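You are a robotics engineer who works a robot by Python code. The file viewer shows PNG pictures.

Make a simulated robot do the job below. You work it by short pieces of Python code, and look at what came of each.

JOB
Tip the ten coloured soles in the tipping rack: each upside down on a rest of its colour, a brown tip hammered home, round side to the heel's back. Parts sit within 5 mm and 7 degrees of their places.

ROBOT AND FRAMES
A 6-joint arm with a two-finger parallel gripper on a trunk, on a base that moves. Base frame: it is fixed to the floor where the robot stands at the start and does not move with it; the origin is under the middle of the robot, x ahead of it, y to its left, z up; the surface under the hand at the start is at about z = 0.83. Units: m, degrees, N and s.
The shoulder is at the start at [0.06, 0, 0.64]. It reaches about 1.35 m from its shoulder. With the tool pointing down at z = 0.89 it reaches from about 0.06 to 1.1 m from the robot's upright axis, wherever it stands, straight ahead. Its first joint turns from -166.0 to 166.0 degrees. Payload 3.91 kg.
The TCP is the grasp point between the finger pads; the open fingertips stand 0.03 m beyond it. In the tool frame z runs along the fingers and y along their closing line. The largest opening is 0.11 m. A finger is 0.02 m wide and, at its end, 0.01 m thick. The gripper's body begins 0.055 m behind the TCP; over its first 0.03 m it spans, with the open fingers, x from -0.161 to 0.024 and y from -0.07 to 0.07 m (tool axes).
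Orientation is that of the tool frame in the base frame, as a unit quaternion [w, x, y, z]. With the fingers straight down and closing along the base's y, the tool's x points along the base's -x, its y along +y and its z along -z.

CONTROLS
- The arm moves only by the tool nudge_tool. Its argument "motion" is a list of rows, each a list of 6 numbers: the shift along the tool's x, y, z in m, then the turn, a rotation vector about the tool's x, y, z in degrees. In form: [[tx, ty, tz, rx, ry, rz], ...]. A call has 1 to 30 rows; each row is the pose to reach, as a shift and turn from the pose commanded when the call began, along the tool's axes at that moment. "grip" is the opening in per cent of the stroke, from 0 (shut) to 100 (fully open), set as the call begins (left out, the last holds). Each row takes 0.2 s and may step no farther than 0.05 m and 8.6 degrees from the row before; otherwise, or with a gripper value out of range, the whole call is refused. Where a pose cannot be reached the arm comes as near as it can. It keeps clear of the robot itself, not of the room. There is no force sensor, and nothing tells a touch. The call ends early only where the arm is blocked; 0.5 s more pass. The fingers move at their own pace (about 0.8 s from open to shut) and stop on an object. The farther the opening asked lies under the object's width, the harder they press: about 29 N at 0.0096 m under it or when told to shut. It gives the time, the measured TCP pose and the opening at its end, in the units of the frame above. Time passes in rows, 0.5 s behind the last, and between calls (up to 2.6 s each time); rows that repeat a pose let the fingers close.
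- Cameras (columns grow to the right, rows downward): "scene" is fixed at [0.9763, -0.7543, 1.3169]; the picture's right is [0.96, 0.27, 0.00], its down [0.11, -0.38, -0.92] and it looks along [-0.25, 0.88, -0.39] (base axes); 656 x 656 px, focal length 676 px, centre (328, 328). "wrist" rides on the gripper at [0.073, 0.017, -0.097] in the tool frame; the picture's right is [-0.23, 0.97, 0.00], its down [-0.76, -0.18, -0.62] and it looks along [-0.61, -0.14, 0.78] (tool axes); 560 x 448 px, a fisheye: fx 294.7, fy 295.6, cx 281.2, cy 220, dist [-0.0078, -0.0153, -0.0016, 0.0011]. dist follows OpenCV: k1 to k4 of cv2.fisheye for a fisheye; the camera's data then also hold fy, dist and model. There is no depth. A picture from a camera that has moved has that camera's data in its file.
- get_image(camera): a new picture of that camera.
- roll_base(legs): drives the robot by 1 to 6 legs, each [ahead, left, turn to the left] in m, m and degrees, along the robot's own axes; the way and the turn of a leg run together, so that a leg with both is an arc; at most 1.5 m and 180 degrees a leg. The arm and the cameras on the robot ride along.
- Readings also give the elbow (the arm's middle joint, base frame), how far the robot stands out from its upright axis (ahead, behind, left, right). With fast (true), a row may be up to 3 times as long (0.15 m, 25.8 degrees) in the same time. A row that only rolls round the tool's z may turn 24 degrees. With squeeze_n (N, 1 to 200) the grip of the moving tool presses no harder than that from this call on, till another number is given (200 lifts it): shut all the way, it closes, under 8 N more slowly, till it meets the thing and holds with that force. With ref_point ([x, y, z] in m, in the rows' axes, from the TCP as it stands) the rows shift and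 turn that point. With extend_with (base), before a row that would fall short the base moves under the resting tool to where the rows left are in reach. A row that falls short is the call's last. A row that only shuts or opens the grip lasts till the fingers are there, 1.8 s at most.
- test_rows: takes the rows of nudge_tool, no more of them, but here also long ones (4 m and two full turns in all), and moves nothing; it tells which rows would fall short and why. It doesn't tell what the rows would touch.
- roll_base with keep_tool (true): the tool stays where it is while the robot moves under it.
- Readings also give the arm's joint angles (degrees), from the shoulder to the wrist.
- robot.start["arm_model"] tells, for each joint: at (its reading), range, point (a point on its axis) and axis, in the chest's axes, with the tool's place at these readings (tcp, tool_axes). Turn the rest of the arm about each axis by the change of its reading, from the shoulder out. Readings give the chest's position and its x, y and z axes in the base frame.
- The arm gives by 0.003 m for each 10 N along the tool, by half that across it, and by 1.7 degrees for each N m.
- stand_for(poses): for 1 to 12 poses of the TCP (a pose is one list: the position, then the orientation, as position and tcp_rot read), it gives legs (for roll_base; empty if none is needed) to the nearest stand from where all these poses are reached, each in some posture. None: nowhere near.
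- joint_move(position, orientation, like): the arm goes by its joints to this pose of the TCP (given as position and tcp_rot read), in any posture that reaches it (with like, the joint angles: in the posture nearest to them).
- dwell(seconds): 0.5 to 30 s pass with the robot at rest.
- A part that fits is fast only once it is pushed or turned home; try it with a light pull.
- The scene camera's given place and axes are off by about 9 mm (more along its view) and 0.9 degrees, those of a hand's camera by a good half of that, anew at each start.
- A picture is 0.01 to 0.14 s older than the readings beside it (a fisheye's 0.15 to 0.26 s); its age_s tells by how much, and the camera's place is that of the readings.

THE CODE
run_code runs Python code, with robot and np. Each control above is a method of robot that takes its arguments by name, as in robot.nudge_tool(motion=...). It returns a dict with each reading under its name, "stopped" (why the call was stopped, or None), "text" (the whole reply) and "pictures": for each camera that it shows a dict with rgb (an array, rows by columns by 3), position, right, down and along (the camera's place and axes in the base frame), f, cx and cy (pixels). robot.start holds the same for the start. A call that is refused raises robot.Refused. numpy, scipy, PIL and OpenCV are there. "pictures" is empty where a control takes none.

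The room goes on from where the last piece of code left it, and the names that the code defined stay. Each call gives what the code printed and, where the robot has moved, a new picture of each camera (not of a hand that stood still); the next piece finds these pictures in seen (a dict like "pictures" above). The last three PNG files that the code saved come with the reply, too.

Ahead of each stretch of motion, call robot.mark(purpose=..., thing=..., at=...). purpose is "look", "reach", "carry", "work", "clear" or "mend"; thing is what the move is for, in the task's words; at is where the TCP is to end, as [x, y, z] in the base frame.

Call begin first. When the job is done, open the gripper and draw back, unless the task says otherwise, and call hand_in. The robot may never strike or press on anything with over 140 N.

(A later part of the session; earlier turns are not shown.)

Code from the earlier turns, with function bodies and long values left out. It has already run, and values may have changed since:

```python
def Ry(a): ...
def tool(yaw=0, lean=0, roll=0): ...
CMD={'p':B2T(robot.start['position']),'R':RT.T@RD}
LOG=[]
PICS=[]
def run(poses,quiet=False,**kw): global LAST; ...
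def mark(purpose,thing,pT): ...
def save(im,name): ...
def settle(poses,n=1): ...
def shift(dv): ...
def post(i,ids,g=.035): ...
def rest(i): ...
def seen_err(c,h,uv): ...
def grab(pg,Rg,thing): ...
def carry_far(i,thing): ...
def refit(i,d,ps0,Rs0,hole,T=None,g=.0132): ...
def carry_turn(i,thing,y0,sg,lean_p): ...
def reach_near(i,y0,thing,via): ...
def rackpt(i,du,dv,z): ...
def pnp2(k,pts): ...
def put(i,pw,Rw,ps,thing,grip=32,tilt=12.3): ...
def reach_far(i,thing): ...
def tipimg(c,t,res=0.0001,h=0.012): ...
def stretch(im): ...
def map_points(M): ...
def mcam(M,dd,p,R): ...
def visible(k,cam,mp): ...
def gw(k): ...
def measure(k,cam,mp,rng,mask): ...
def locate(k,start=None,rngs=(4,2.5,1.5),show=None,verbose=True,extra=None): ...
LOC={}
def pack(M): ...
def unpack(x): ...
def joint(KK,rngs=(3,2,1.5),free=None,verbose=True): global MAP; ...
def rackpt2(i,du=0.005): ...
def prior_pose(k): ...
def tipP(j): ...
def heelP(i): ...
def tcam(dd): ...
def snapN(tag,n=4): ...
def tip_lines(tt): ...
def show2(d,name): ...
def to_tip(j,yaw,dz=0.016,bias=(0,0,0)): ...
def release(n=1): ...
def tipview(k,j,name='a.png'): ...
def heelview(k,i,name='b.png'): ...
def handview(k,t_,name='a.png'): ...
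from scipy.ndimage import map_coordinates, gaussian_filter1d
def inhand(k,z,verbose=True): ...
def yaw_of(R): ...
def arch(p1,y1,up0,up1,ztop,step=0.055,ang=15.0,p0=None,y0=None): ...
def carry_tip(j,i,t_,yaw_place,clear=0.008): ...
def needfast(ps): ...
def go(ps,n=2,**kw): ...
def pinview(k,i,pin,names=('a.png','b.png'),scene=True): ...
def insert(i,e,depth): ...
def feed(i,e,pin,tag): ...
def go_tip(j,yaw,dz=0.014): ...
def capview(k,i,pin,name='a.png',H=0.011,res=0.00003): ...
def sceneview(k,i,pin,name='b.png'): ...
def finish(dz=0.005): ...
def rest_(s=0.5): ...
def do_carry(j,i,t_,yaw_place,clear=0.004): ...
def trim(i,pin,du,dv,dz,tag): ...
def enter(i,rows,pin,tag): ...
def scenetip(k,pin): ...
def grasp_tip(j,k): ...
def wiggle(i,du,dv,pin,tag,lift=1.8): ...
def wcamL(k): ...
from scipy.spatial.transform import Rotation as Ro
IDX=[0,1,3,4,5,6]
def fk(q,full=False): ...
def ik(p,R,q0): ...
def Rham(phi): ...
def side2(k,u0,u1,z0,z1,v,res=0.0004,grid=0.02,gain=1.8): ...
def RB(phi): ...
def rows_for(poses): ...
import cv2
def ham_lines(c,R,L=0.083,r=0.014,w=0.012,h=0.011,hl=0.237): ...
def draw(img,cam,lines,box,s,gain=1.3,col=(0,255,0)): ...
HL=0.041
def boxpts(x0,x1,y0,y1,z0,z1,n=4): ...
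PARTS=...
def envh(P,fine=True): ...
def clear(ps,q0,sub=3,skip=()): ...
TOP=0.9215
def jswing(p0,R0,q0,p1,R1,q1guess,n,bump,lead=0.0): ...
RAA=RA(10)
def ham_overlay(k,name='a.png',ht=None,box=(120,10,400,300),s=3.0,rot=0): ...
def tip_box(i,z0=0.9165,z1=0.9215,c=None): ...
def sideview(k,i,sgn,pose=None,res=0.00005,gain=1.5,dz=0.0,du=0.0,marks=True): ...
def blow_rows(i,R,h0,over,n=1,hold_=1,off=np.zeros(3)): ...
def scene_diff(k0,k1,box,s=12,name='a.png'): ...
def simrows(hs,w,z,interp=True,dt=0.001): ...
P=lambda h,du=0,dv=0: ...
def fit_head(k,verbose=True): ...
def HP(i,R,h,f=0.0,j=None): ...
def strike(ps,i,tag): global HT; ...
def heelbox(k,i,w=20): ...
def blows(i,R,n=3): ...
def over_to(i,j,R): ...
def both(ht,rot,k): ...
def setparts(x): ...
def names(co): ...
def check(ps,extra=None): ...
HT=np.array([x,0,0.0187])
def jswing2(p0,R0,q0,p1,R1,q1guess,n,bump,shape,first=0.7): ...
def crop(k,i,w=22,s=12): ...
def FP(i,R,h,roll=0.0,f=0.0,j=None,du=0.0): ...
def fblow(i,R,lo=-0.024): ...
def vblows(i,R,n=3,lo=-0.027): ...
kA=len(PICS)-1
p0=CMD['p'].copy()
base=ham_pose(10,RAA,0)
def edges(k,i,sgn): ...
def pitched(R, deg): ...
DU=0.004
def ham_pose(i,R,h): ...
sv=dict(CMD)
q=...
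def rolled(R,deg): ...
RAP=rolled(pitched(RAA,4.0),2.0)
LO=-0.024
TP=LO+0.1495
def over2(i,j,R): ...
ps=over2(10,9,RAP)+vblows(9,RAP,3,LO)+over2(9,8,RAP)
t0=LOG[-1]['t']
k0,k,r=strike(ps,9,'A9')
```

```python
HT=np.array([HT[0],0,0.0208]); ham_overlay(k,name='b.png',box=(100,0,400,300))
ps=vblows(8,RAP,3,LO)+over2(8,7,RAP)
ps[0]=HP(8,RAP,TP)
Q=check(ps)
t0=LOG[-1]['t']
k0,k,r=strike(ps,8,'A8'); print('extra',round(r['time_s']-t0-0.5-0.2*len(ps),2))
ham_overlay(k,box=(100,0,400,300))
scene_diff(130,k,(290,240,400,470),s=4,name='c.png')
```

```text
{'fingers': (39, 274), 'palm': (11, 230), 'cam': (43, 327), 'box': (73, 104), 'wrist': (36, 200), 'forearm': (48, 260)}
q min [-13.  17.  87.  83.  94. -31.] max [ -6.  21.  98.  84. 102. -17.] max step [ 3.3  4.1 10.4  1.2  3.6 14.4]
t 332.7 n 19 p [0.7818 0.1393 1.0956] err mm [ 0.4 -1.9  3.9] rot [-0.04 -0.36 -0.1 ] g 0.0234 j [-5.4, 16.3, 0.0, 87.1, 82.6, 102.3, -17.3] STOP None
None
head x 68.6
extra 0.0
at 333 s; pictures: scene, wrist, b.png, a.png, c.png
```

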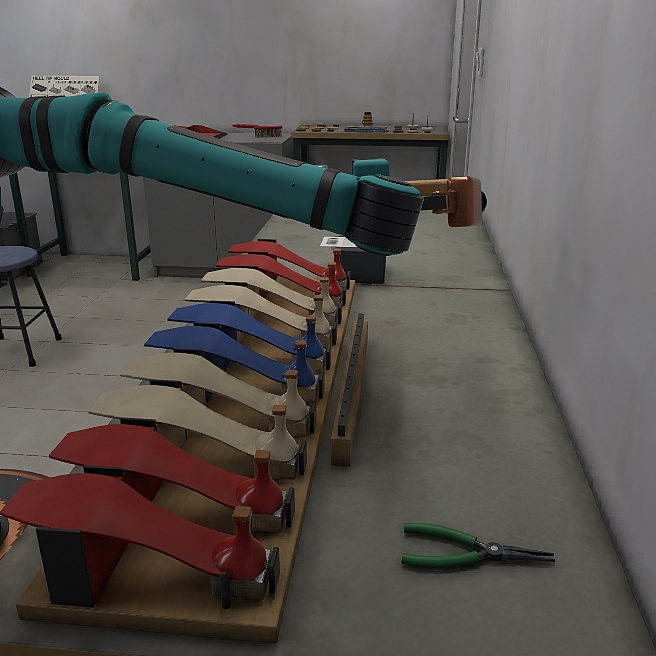

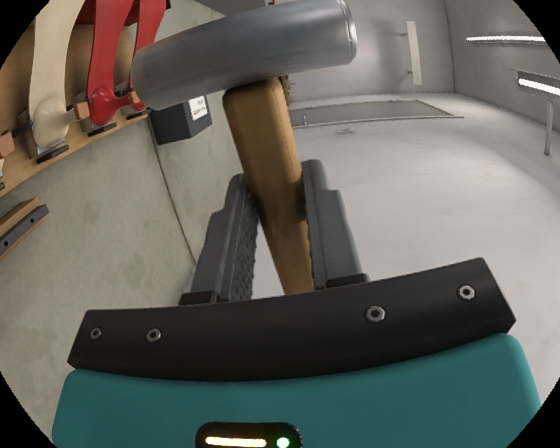

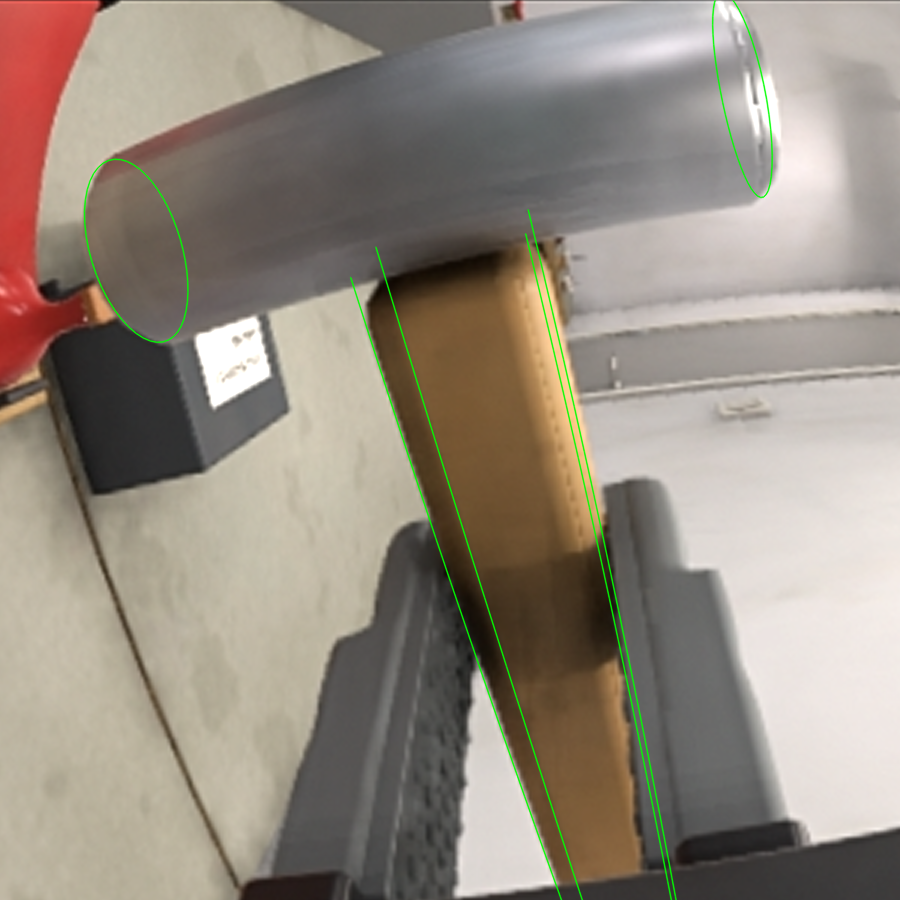

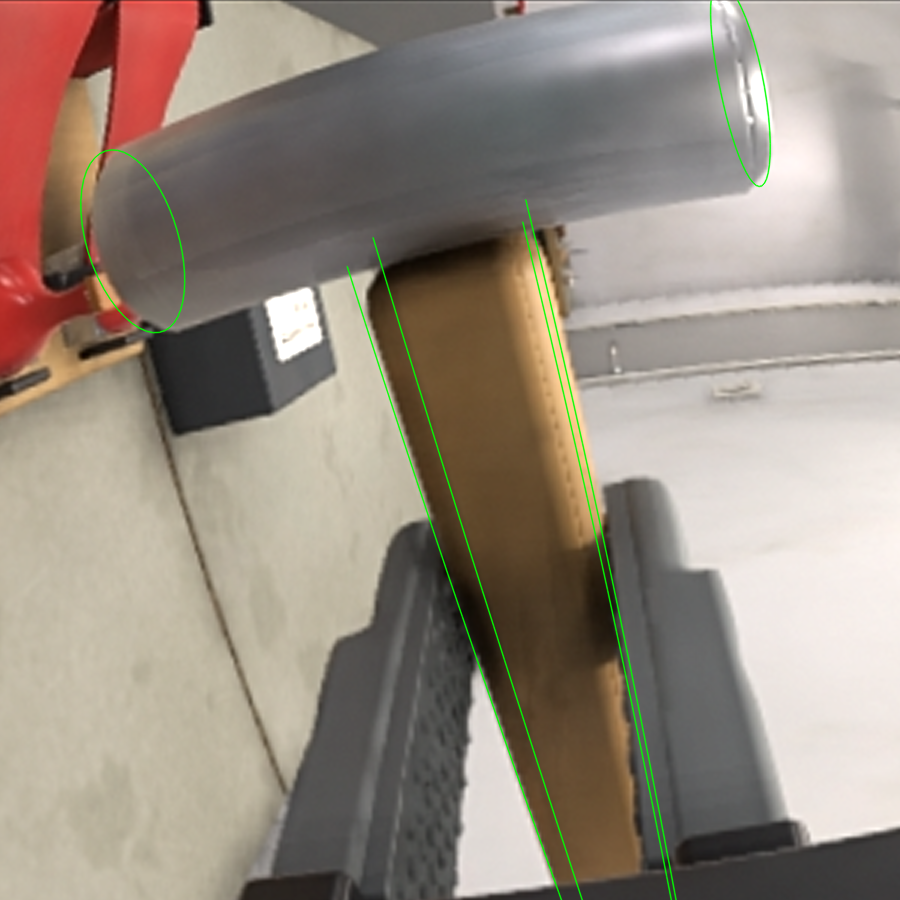

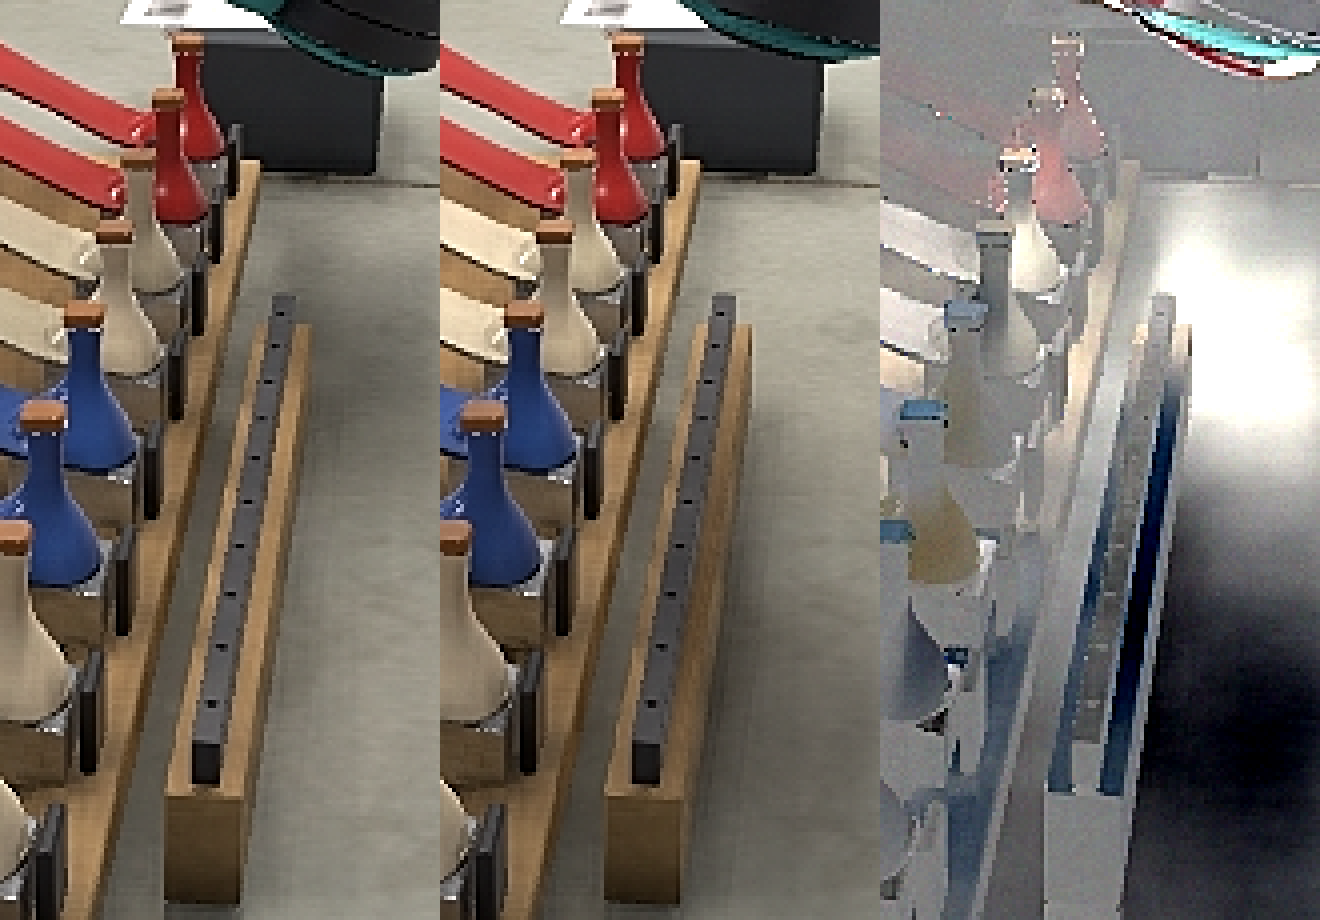

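```python
def ov(k,ht,rot,box=(100,0,400,300),s=2.4):
    d=PICS[k]; L=ham_lines(np.array(ht),Ry(rot),L=0.082,w=0.011,h=0.009)
    return draw(d['w']['rgb'],tcam(d),L,box,s)
save(np.hstack([ov(k,(0.0675,0,0.0235),0),ov(k,(0.0675,0,0.0235),-3)]),'a.png')
save(np.hstack([ov(130,(0.0614,0,0.0187),0),ov(k,(0.0675,0,0.0235),3)]),'b.png')
```

```text
at 333 s; pictures: a.png, b.png
```

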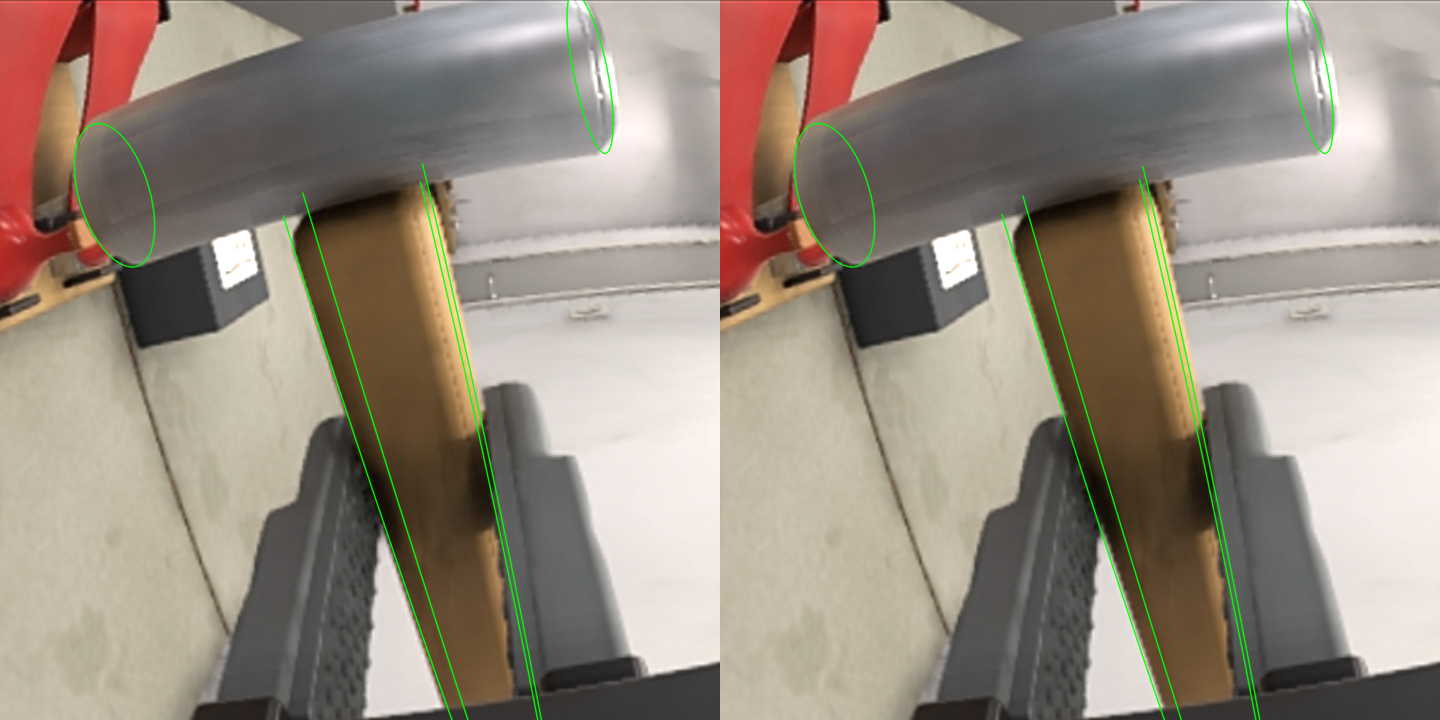

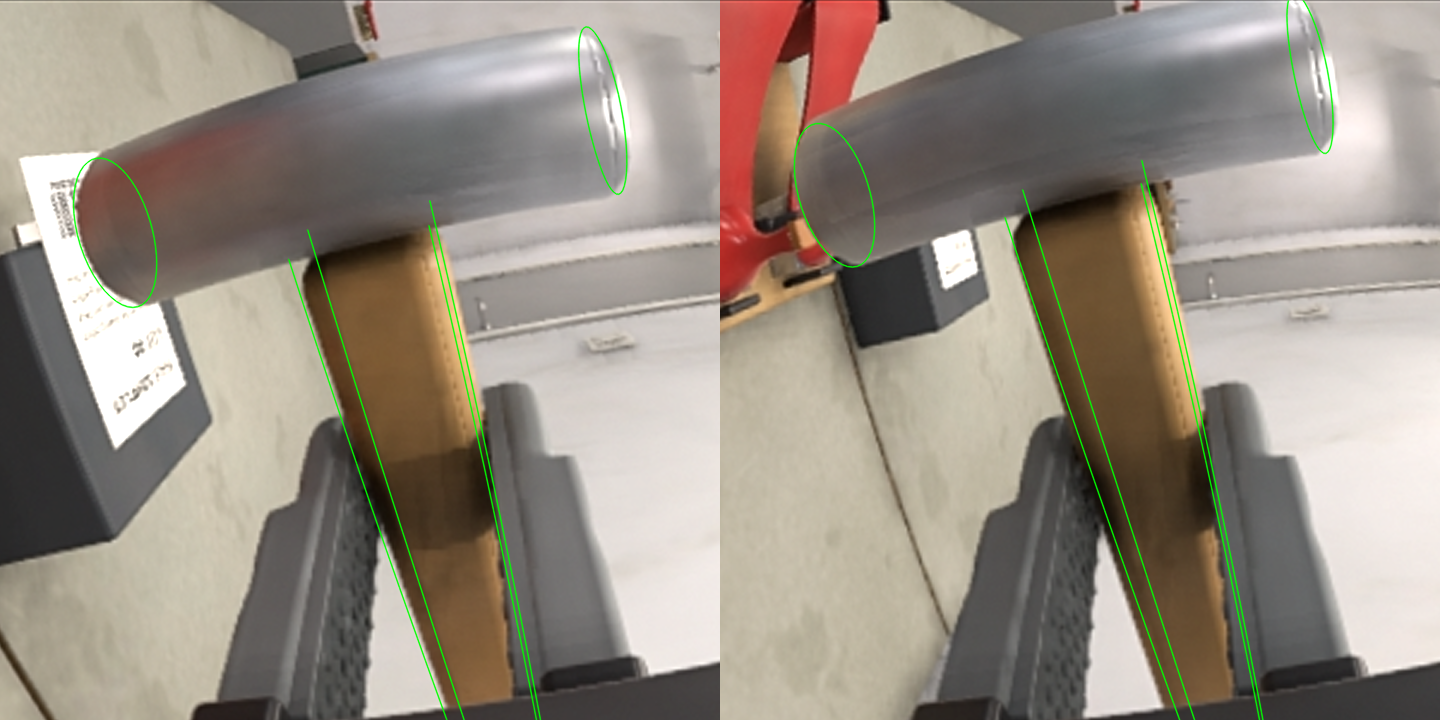

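```python
HT=np.array([0.0678,0,0.0240])
ps=vblows(7,RAP,3,LO)+over2(7,6,RAP)
Q=check(ps)
t0=LOG[-1]['t']
k0,k,r=strike(ps,7,'A7'); print('extra',round(r['time_s']-t0-0.5-0.2*len(ps),2))
save(np.hstack([ov(k,(HT[0]-0.001,0,0.0235),-4),ov(k,(HT[0]-0.0015,0,0.027),-6)]),'a.png')
scene_diff(k0,k,(270,240,400,470),s=4,name='c.png')
```

```text
{'fingers': (33, 272), 'palm': (11, 229), 'cam': (44, 326), 'box': (73, 103), 'wrist': (36, 199), 'forearm': (48, 258)}
q min [ -5.  17.  85.  80. 100. -32.] max [  1.  21.  97.  83. 109. -17.] max step [ 3.2  4.1 10.4  2.9  3.7 14.6]
t 337.1 n 19 p [0.7815 0.0496 1.0901] err mm [-1.3  1.2 -1.8] rot [ 0.12 -0.19  0.06] g 0.0234 j [1.2, 17.7, 0.0, 85.8, 80.9, 108.9, -18.2] STOP None
None
head x 72.9
extra 0.1
at 337 s; pictures: scene, wrist, a.png, c.png
```

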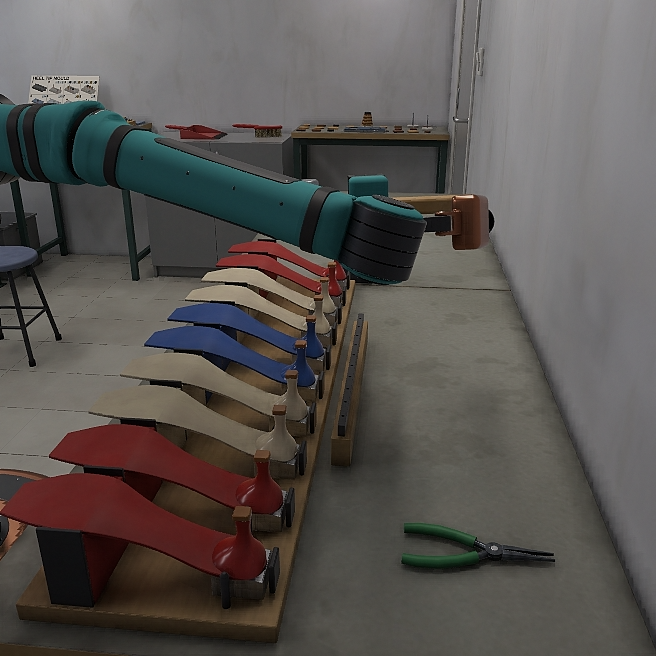

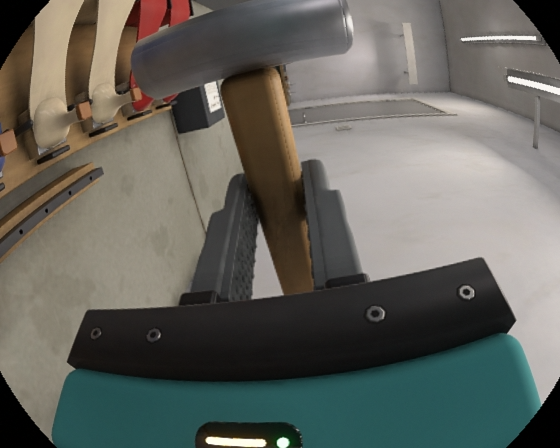

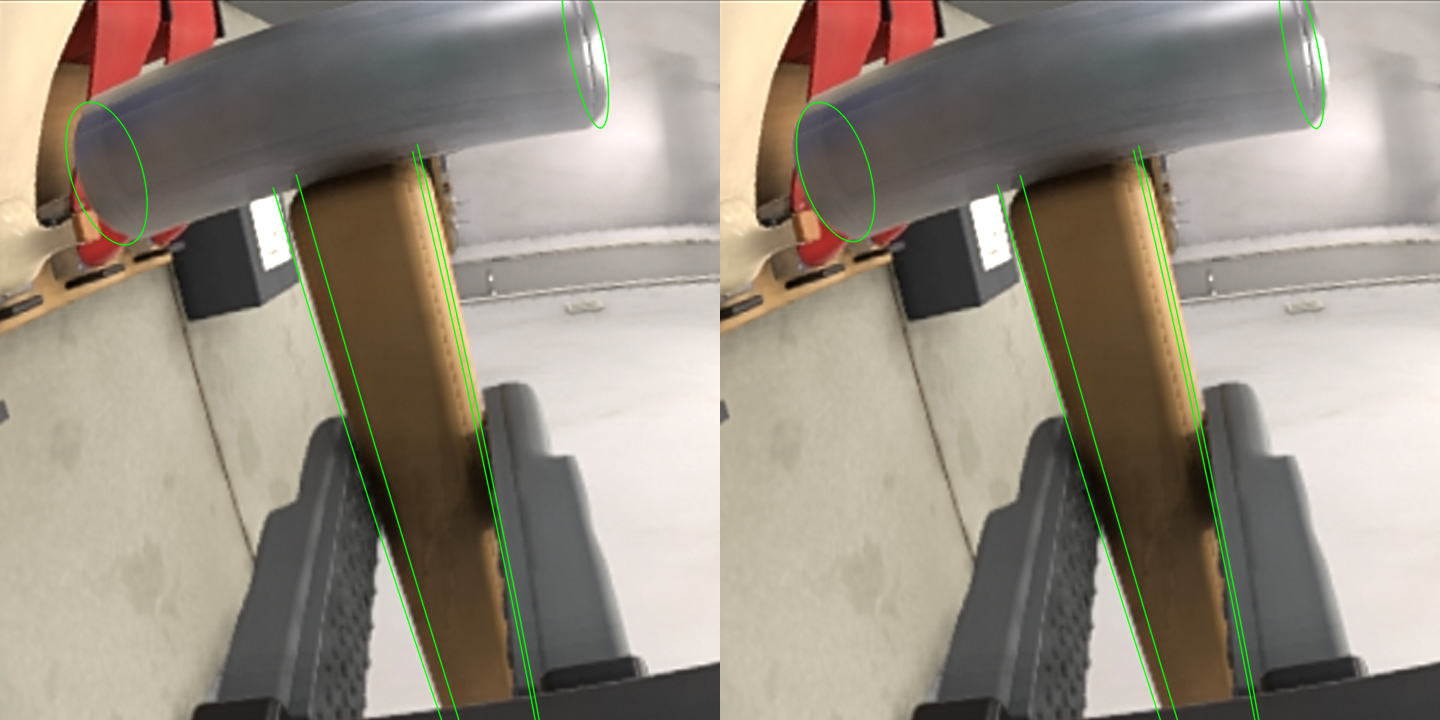

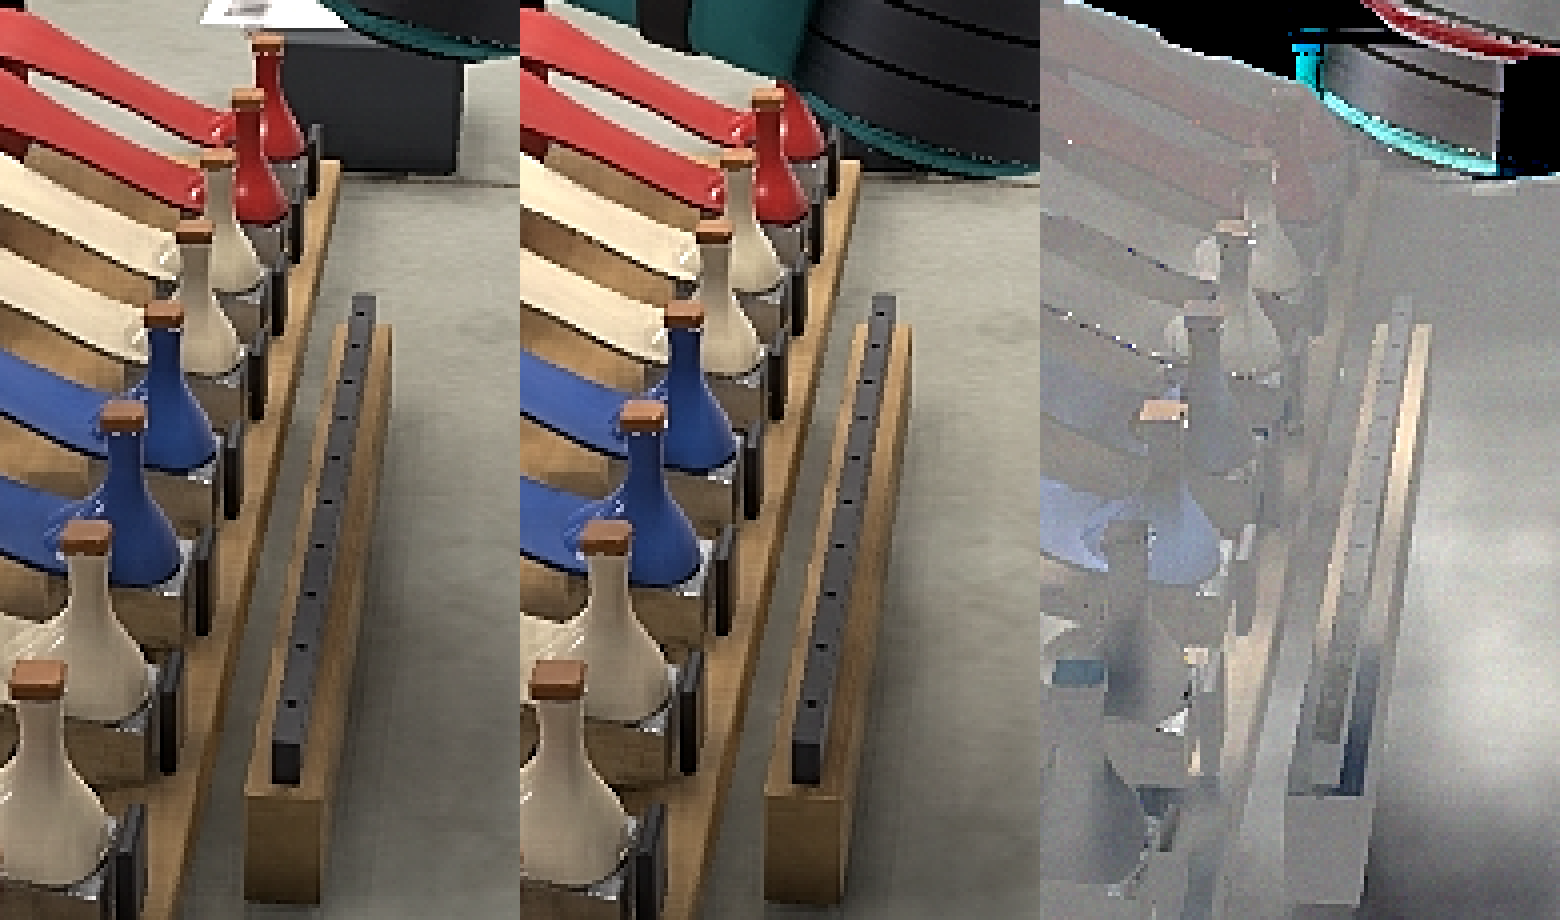

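```python
HT=np.array([0.0722,0,0.0275])
ps=vblows(6,RAP,3,LO)+[HP(6,RAP,0.04),HP(6,RAP,0.06)]
Q=check(ps)
t0=LOG[-1]['t']
k0,k,r=strike(ps,6,'A6'); print('extra',round(r['time_s']-t0-0.5-0.2*len(ps),2))
save(np.hstack([ov(k,(HT[0]-0.0015,0,0.027),-6),ov(k,(HT[0]-0.002,0,0.030),-8)]),'a.png')
save(sideview(k,6,-1),'b.png')
```

```text
{'fingers': (33, 267), 'palm': (11, 224), 'cam': (44, 321), 'box': (74, 98), 'wrist': (36, 194), 'forearm': (43, 252)}
q min [  1.  19.  85.  76. 106. -32.] max [  1.  23.  95.  81. 109. -17.] max step [ 0.1  3.9 10.5  4.5  2.8 14.8]
t 342.0 n 18 p [0.788  0.0438 1.0265] err mm [ 0.2 -1.9 -0.3] rot [ 0.04 -0.11 -0.01] g 0.0234 j [1.6, 19.5, 0.0, 89.9, 78.7, 108.2, -24.3] STOP None
None
head x 75.6
extra 0.8
at 342 s; pictures: scene, wrist, a.png, b.png
```

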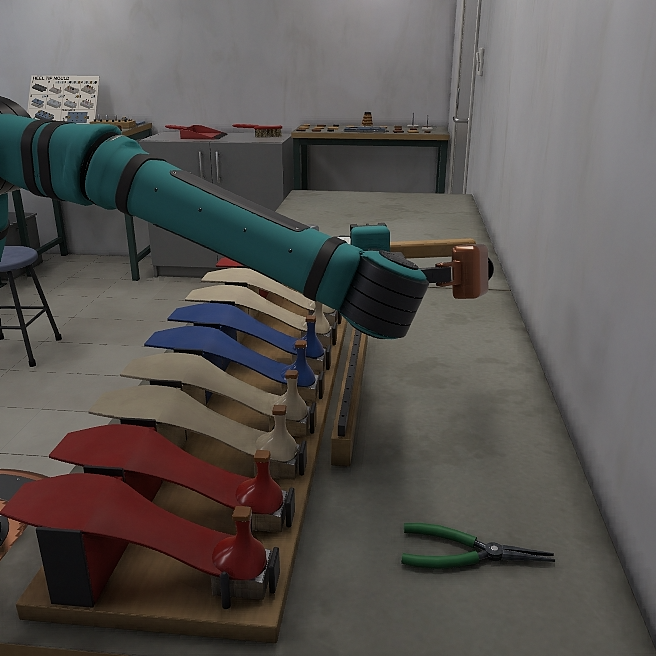

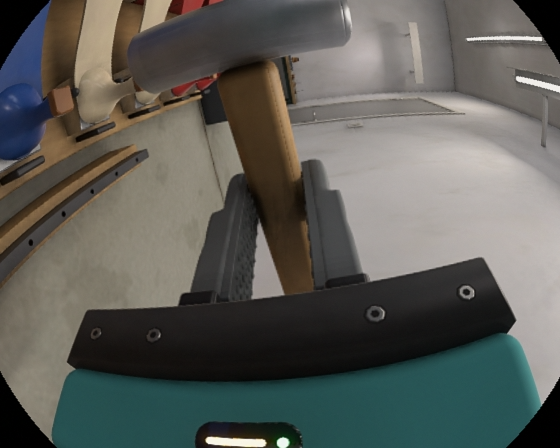

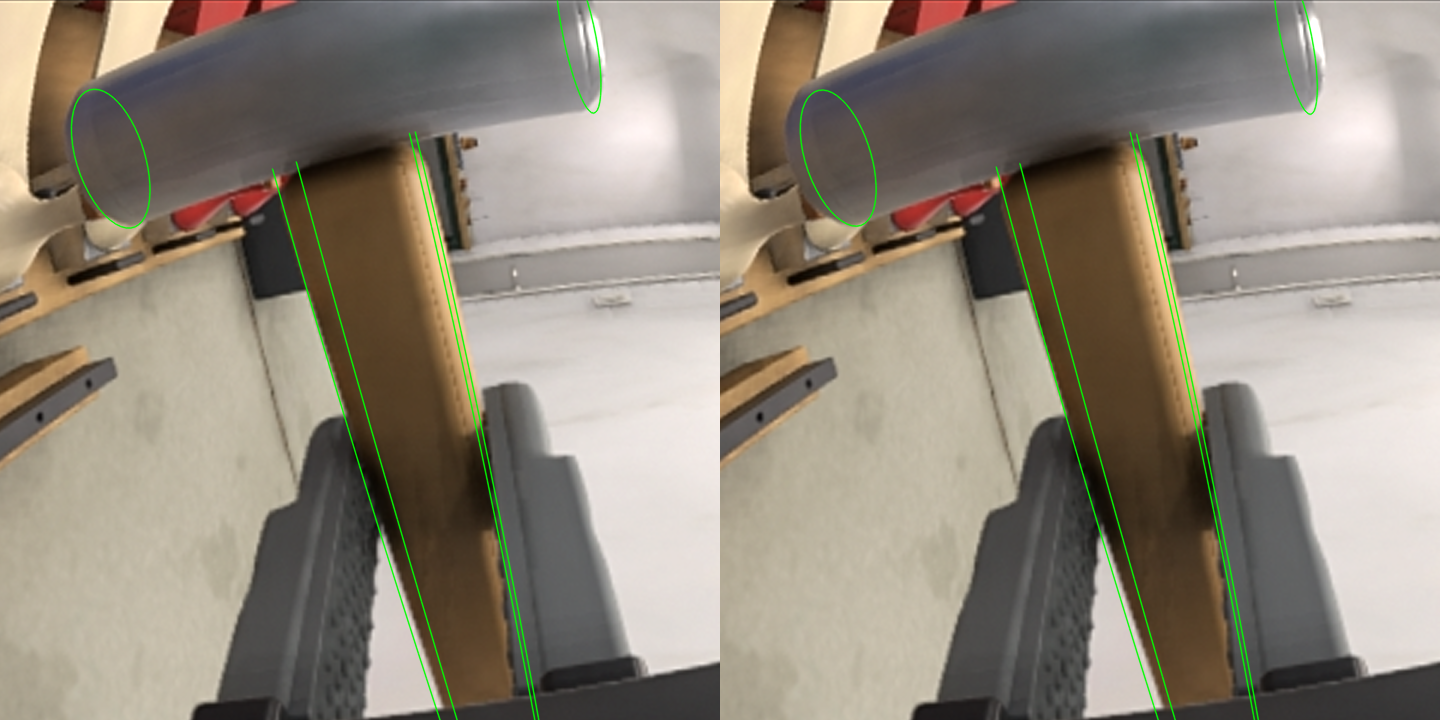

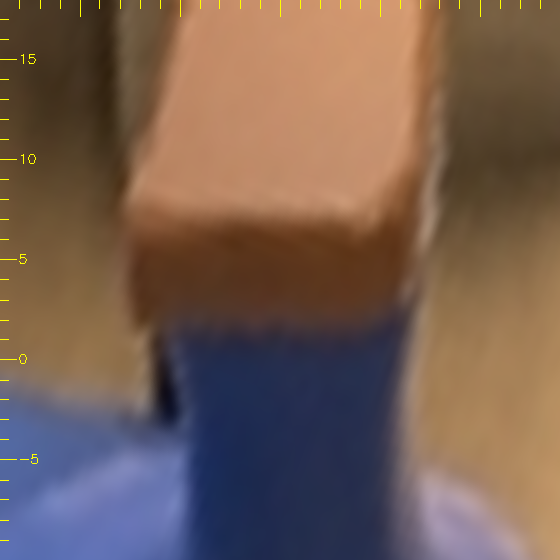

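```python
HT=np.array([0.0745,0,0.0255]); HROT=-5.0
def setparts2(ht,rot):
    M=Ry(rot)
    PARTS['head']=ht+(M@boxpts(-0.014,0.014,-0.041,0.041,-0.014,0.014).T).T
    PARTS['handle']=ht+(M@boxpts(-0.238,-0.012,-0.012,0.012,-0.014,0.014,8).T).T
setparts2(HT,HROT)
print(Ry(HROT)@np.array([1,0,0]))
Rham_=tool(90)               # the hammer's axes when it lies on the bench
Rput=Rham_@Ry(HROT).T
HC2=np.array([0.89,0.08,0.8347])
pput=HC2-Rput@HT
print(pput,Rput[:,2])
print('fingertip z',(pput+(Rput@np.array([[0.01,0,0.03],[-0.01,0,0.03]]).T).T)[:,2])
q0=np.array(LOG[-1]['j'])[IDX]
above=pput+[0,0,0.045]
for bump in [(0,0,0.02),(0,0,0.04),(0,0,0.06)]:
    s_,qb=jswing(CMD['p'],CMD['R'],q0,above,Rput,[-19,30,70,0,80,-80],14,bump)
    print(bump,np.round(qb)); Q=clear(s_,q0)
    an=[np.degrees(Ro.from_matrix(b[1]@a[1].T).magnitude()) for a,b in zip([(CMD['p'],CMD['R'])]+s_[:-1],s_)]; print(np.round(max(an),1))
```

```text
[0.9962 0.     0.0872]
[0.89   0.1564 0.8536] [-0.     -0.0872 -0.9962]
fingertip z [0.8246 0.8229]
(0, 0, 0.02) [-22.  26.  74.  -5.  81. -77.]
{'head': (-26, 145), 'handle': (-7, 124), 'fingers': (31, 156), 'palm': (77, 129), 'cam': (93, 184), 'box': (115, 65), 'wrist': (121, 126), 'forearm': (116, 190)}
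q min [-22.  20.  74.  -5.  81. -77.] max [  1.  26.  89.  77. 107. -25.] max step [2.1 0.6 1.8 7.5 2.8 4.9]
11.0
(0, 0, 0.04) [-22.  26.  74.  -5.  81. -77.]
{'head': (-7, 145), 'handle': (10, 124), 'fingers': (47, 156), 'palm': (89, 129), 'cam': (101, 184), 'box': (115, 65), 'wrist': (122, 126), 'forearm': (116, 190)}
q min [-22.  20.  74.  -5.  81. -77.] max [  1.  26.  89.  77. 107. -25.] max step [2.1 0.7 2.1 7.6 3.2 5.2]
11.0
(0, 0, 0.06) [-22.  26.  74.  -5.  81. -77.]
{'head': (8, 145), 'handle': (28, 124), 'fingers': (47, 156), 'palm': (96, 129), 'cam': (108, 184), 'box': (115, 65), 'wrist': (122, 126), 'forearm': (117, 190)}
q min [-22.  20.  73.  -5.  81. -77.] max [  1.  26.  89.  77. 108. -25.] max step [2.1 0.7 2.5 7.6 3.6 5.5]
11.0
at 342 s; pictures: none, as the robot has not moved
```

```python
above=pput+[0,0,0.030]
s_,qb=jswing(CMD['p'],CMD['R'],q0,above+[0,0,0.012],Rput,[-19,30,70,0,80,-80],15,(0.025,0,0.085))
ps=s_+[(above,Rput)]
Q=clear(ps,q0)
sv=dict(CMD); CMD['p'],CMD['R']=ps[0]; _=clear(ps[1:-4],Q[0]); CMD.update(sv)
print(np.round([np.linalg.norm(b[0]-a[0]) for a,b in zip([(CMD['p'],)]+ps[:-1],ps)],3))
mark('carry','hammer',pput)
r=go(ps,1)
snapN('put2a',4); k=len(PICS)-1; LOC[k]=prior_pose(k)
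both(HT,HROT,k)
```

```text
{'head': (30, 145), 'handle': (30, 104), 'fingers': (32, 156), 'palm': (96, 121), 'cam': (126, 184), 'box': (100, 41), 'wrist': (123, 110), 'forearm': (117, 175)}
q min [-22.  20.  69.  -5.  80. -77.] max [  1.  26.  89.  77. 108. -24.] max step [1.9 0.9 3.7 7.2 4.2 5.7]
{'head': (35, 172), 'handle': (64, 104), 'fingers': (73, 161), 'palm': (100, 121), 'cam': (126, 192), 'box': (157, 41), 'wrist': (136, 110), 'forearm': (123, 175)}
q min [-19.  20.  69.   6.  89. -69.] max [ -0.  26.  86.  74. 107. -25.] max step [1.9 0.9 3.7 7.2 4.2 5.7]
[0.006 0.013 0.018 0.017 0.015 0.015 0.015 0.016 0.017 0.019 0.02  0.021 0.019 0.012 0.005 0.012]
t 345.9 n 17 p [0.8894 0.1568 0.8824] err mm [-0.6  0.3 -1.2] rot [0.14 0.24 0.06] g 0.0234 j [-21.9, 25.9, 0.0, 75.3, -4.7, 79.9, -76.5] STOP None
at 346 s; pictures: scene, wrist, a.png, b.png
```

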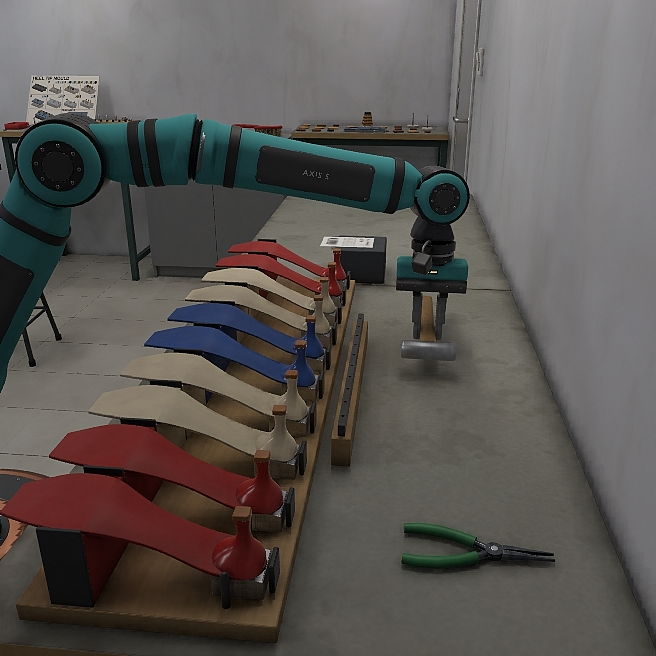

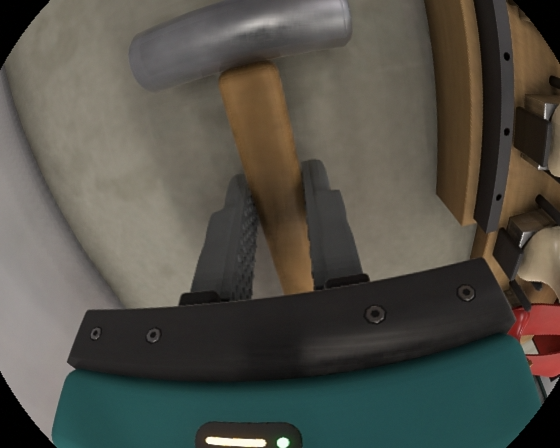

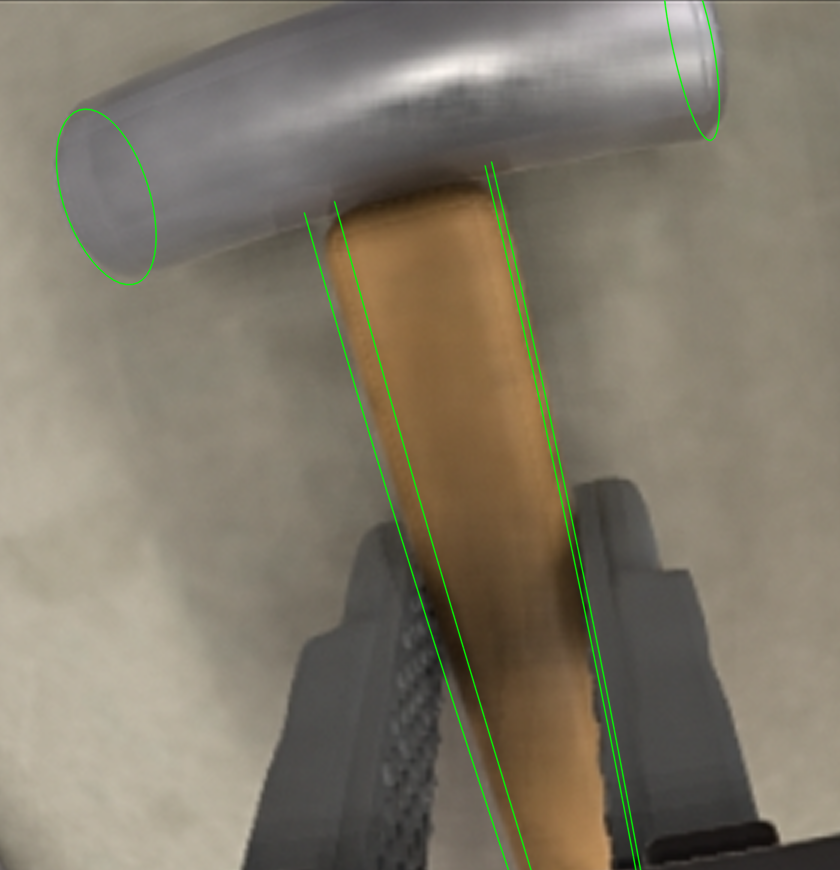

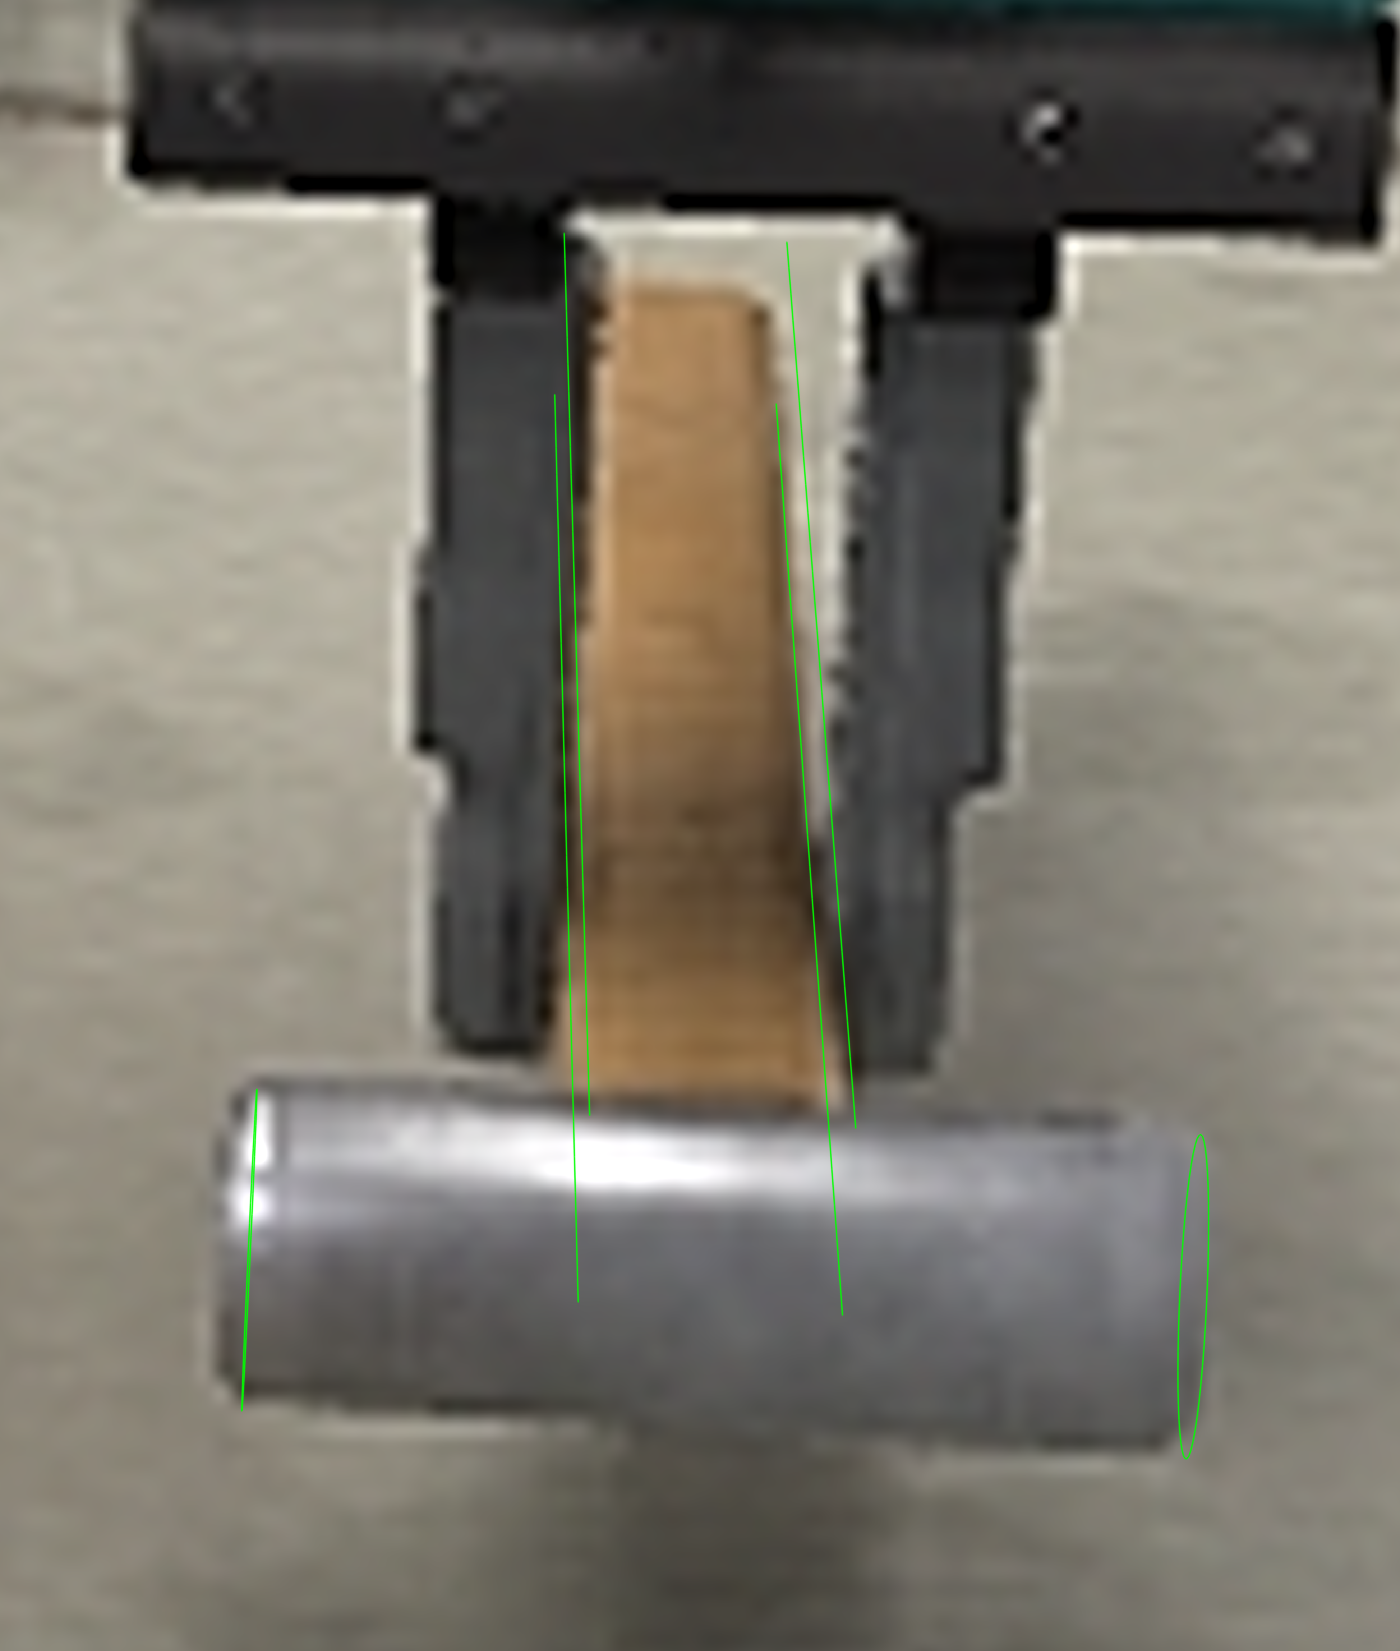

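```python
mark('carry','hammer',pput)
r=run([(pput+[0,0,dz],Rput) for dz in (0.018,0.007,0.002,0.0005)])
snapN('put2b',2)
mark('clear','hammer',pput+[0,0,0.05])
tip7=heelP(7).copy(); tip7[2]=0.9473+0.012
R90=tool(90)
from scipy.spatial.transform import Slerp
sl=Slerp([0,1],Ro.from_matrix([Rput,R90]))
P=[pput+[0,0,0.0005],pput+[0,0,0.002],pput+[0,0,0.02],pput+[-0.002,0,0.055],pput+[-0.02,-0.001,0.095],pput+[-0.055,-0.003,0.122],pput+[-0.10,-0.005,0.130],
   tip7+[0.04,0.002,0.022],tip7+[0.014,0,0.014],tip7+[0.002,0,0.005],tip7]
F=[0,0,0,0.1,0.3,0.55,0.8,1,1,1,1]
ps=[(p,sl(f).as_matrix()) for p,f in zip(P,F)]
Q=check(ps)
print(np.round([np.linalg.norm(b[0]-a[0]) for a,b in zip([(CMD['p'],)]+ps[:-1],ps)],3))
r=run(ps[:3],grip=40)
mark('reach','brown tip',tip7-[0,0,0.012])
r=run(ps[3:]+[ps[-1]],grip=28)
rest_()
snapN('pull7a',6); k=len(PICS)-1; LOC[k]=prior_pose(k)
save(cv2.resize(PICS[k]['w']['rgb'][40:330,110:450],None,fx=3,fy=3,interpolation=cv2.INTER_CUBIC),'a.png')
```

```text
t 346.9 n 4 p [0.8904 0.1567 0.8527] err mm [ 0.4  0.3 -1.4] rot [ 0.13  0.07 -0.18] g 0.0237 j [-21.9, 26.2, 0.0, 77.9, -4.9, 76.7, -76.1] STOP None
{'fingers': (3, 156), 'palm': (79, 129), 'cam': (127, 184), 'box': (71, 131), 'wrist': (180, 127), 'forearm': (139, 190)}
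q min [-23.   7.  72.  -5.  77. -77.] max [-22.  27.  93.  -0.  86. -76.] max step [0.3 4.7 5.8 1.2 3.2 0.4]
[0.    0.002 0.018 0.035 0.044 0.044 0.046 0.04  0.027 0.015 0.005]
t 348.7 n 3 p [0.8909 0.1564 0.8722] err mm [ 0.9  0.  -1.4] rot [ 0.05  0.15 -0.19] g 0.0437 j [-21.9, 26.0, 0.0, 76.3, -5.0, 78.6, -76.3] STOP None
t 350.8 n 9 p [0.7106 0.1458 0.9567] err mm [ 1.  -1.5 -2.6] rot [-0.09 -0.07 -0.11] g 0.0309 j [-22.9, 7.1, 0.0, 93.8, -0.1, 78.9, -76.3] STOP None
t 351.3 err [ 0.8 -1.6 -2.5] [-22.9, 7.1, 0.0, 93.8, -0.1, 78.9, -76.3]
at 351 s; pictures: scene, wrist, a.png
```

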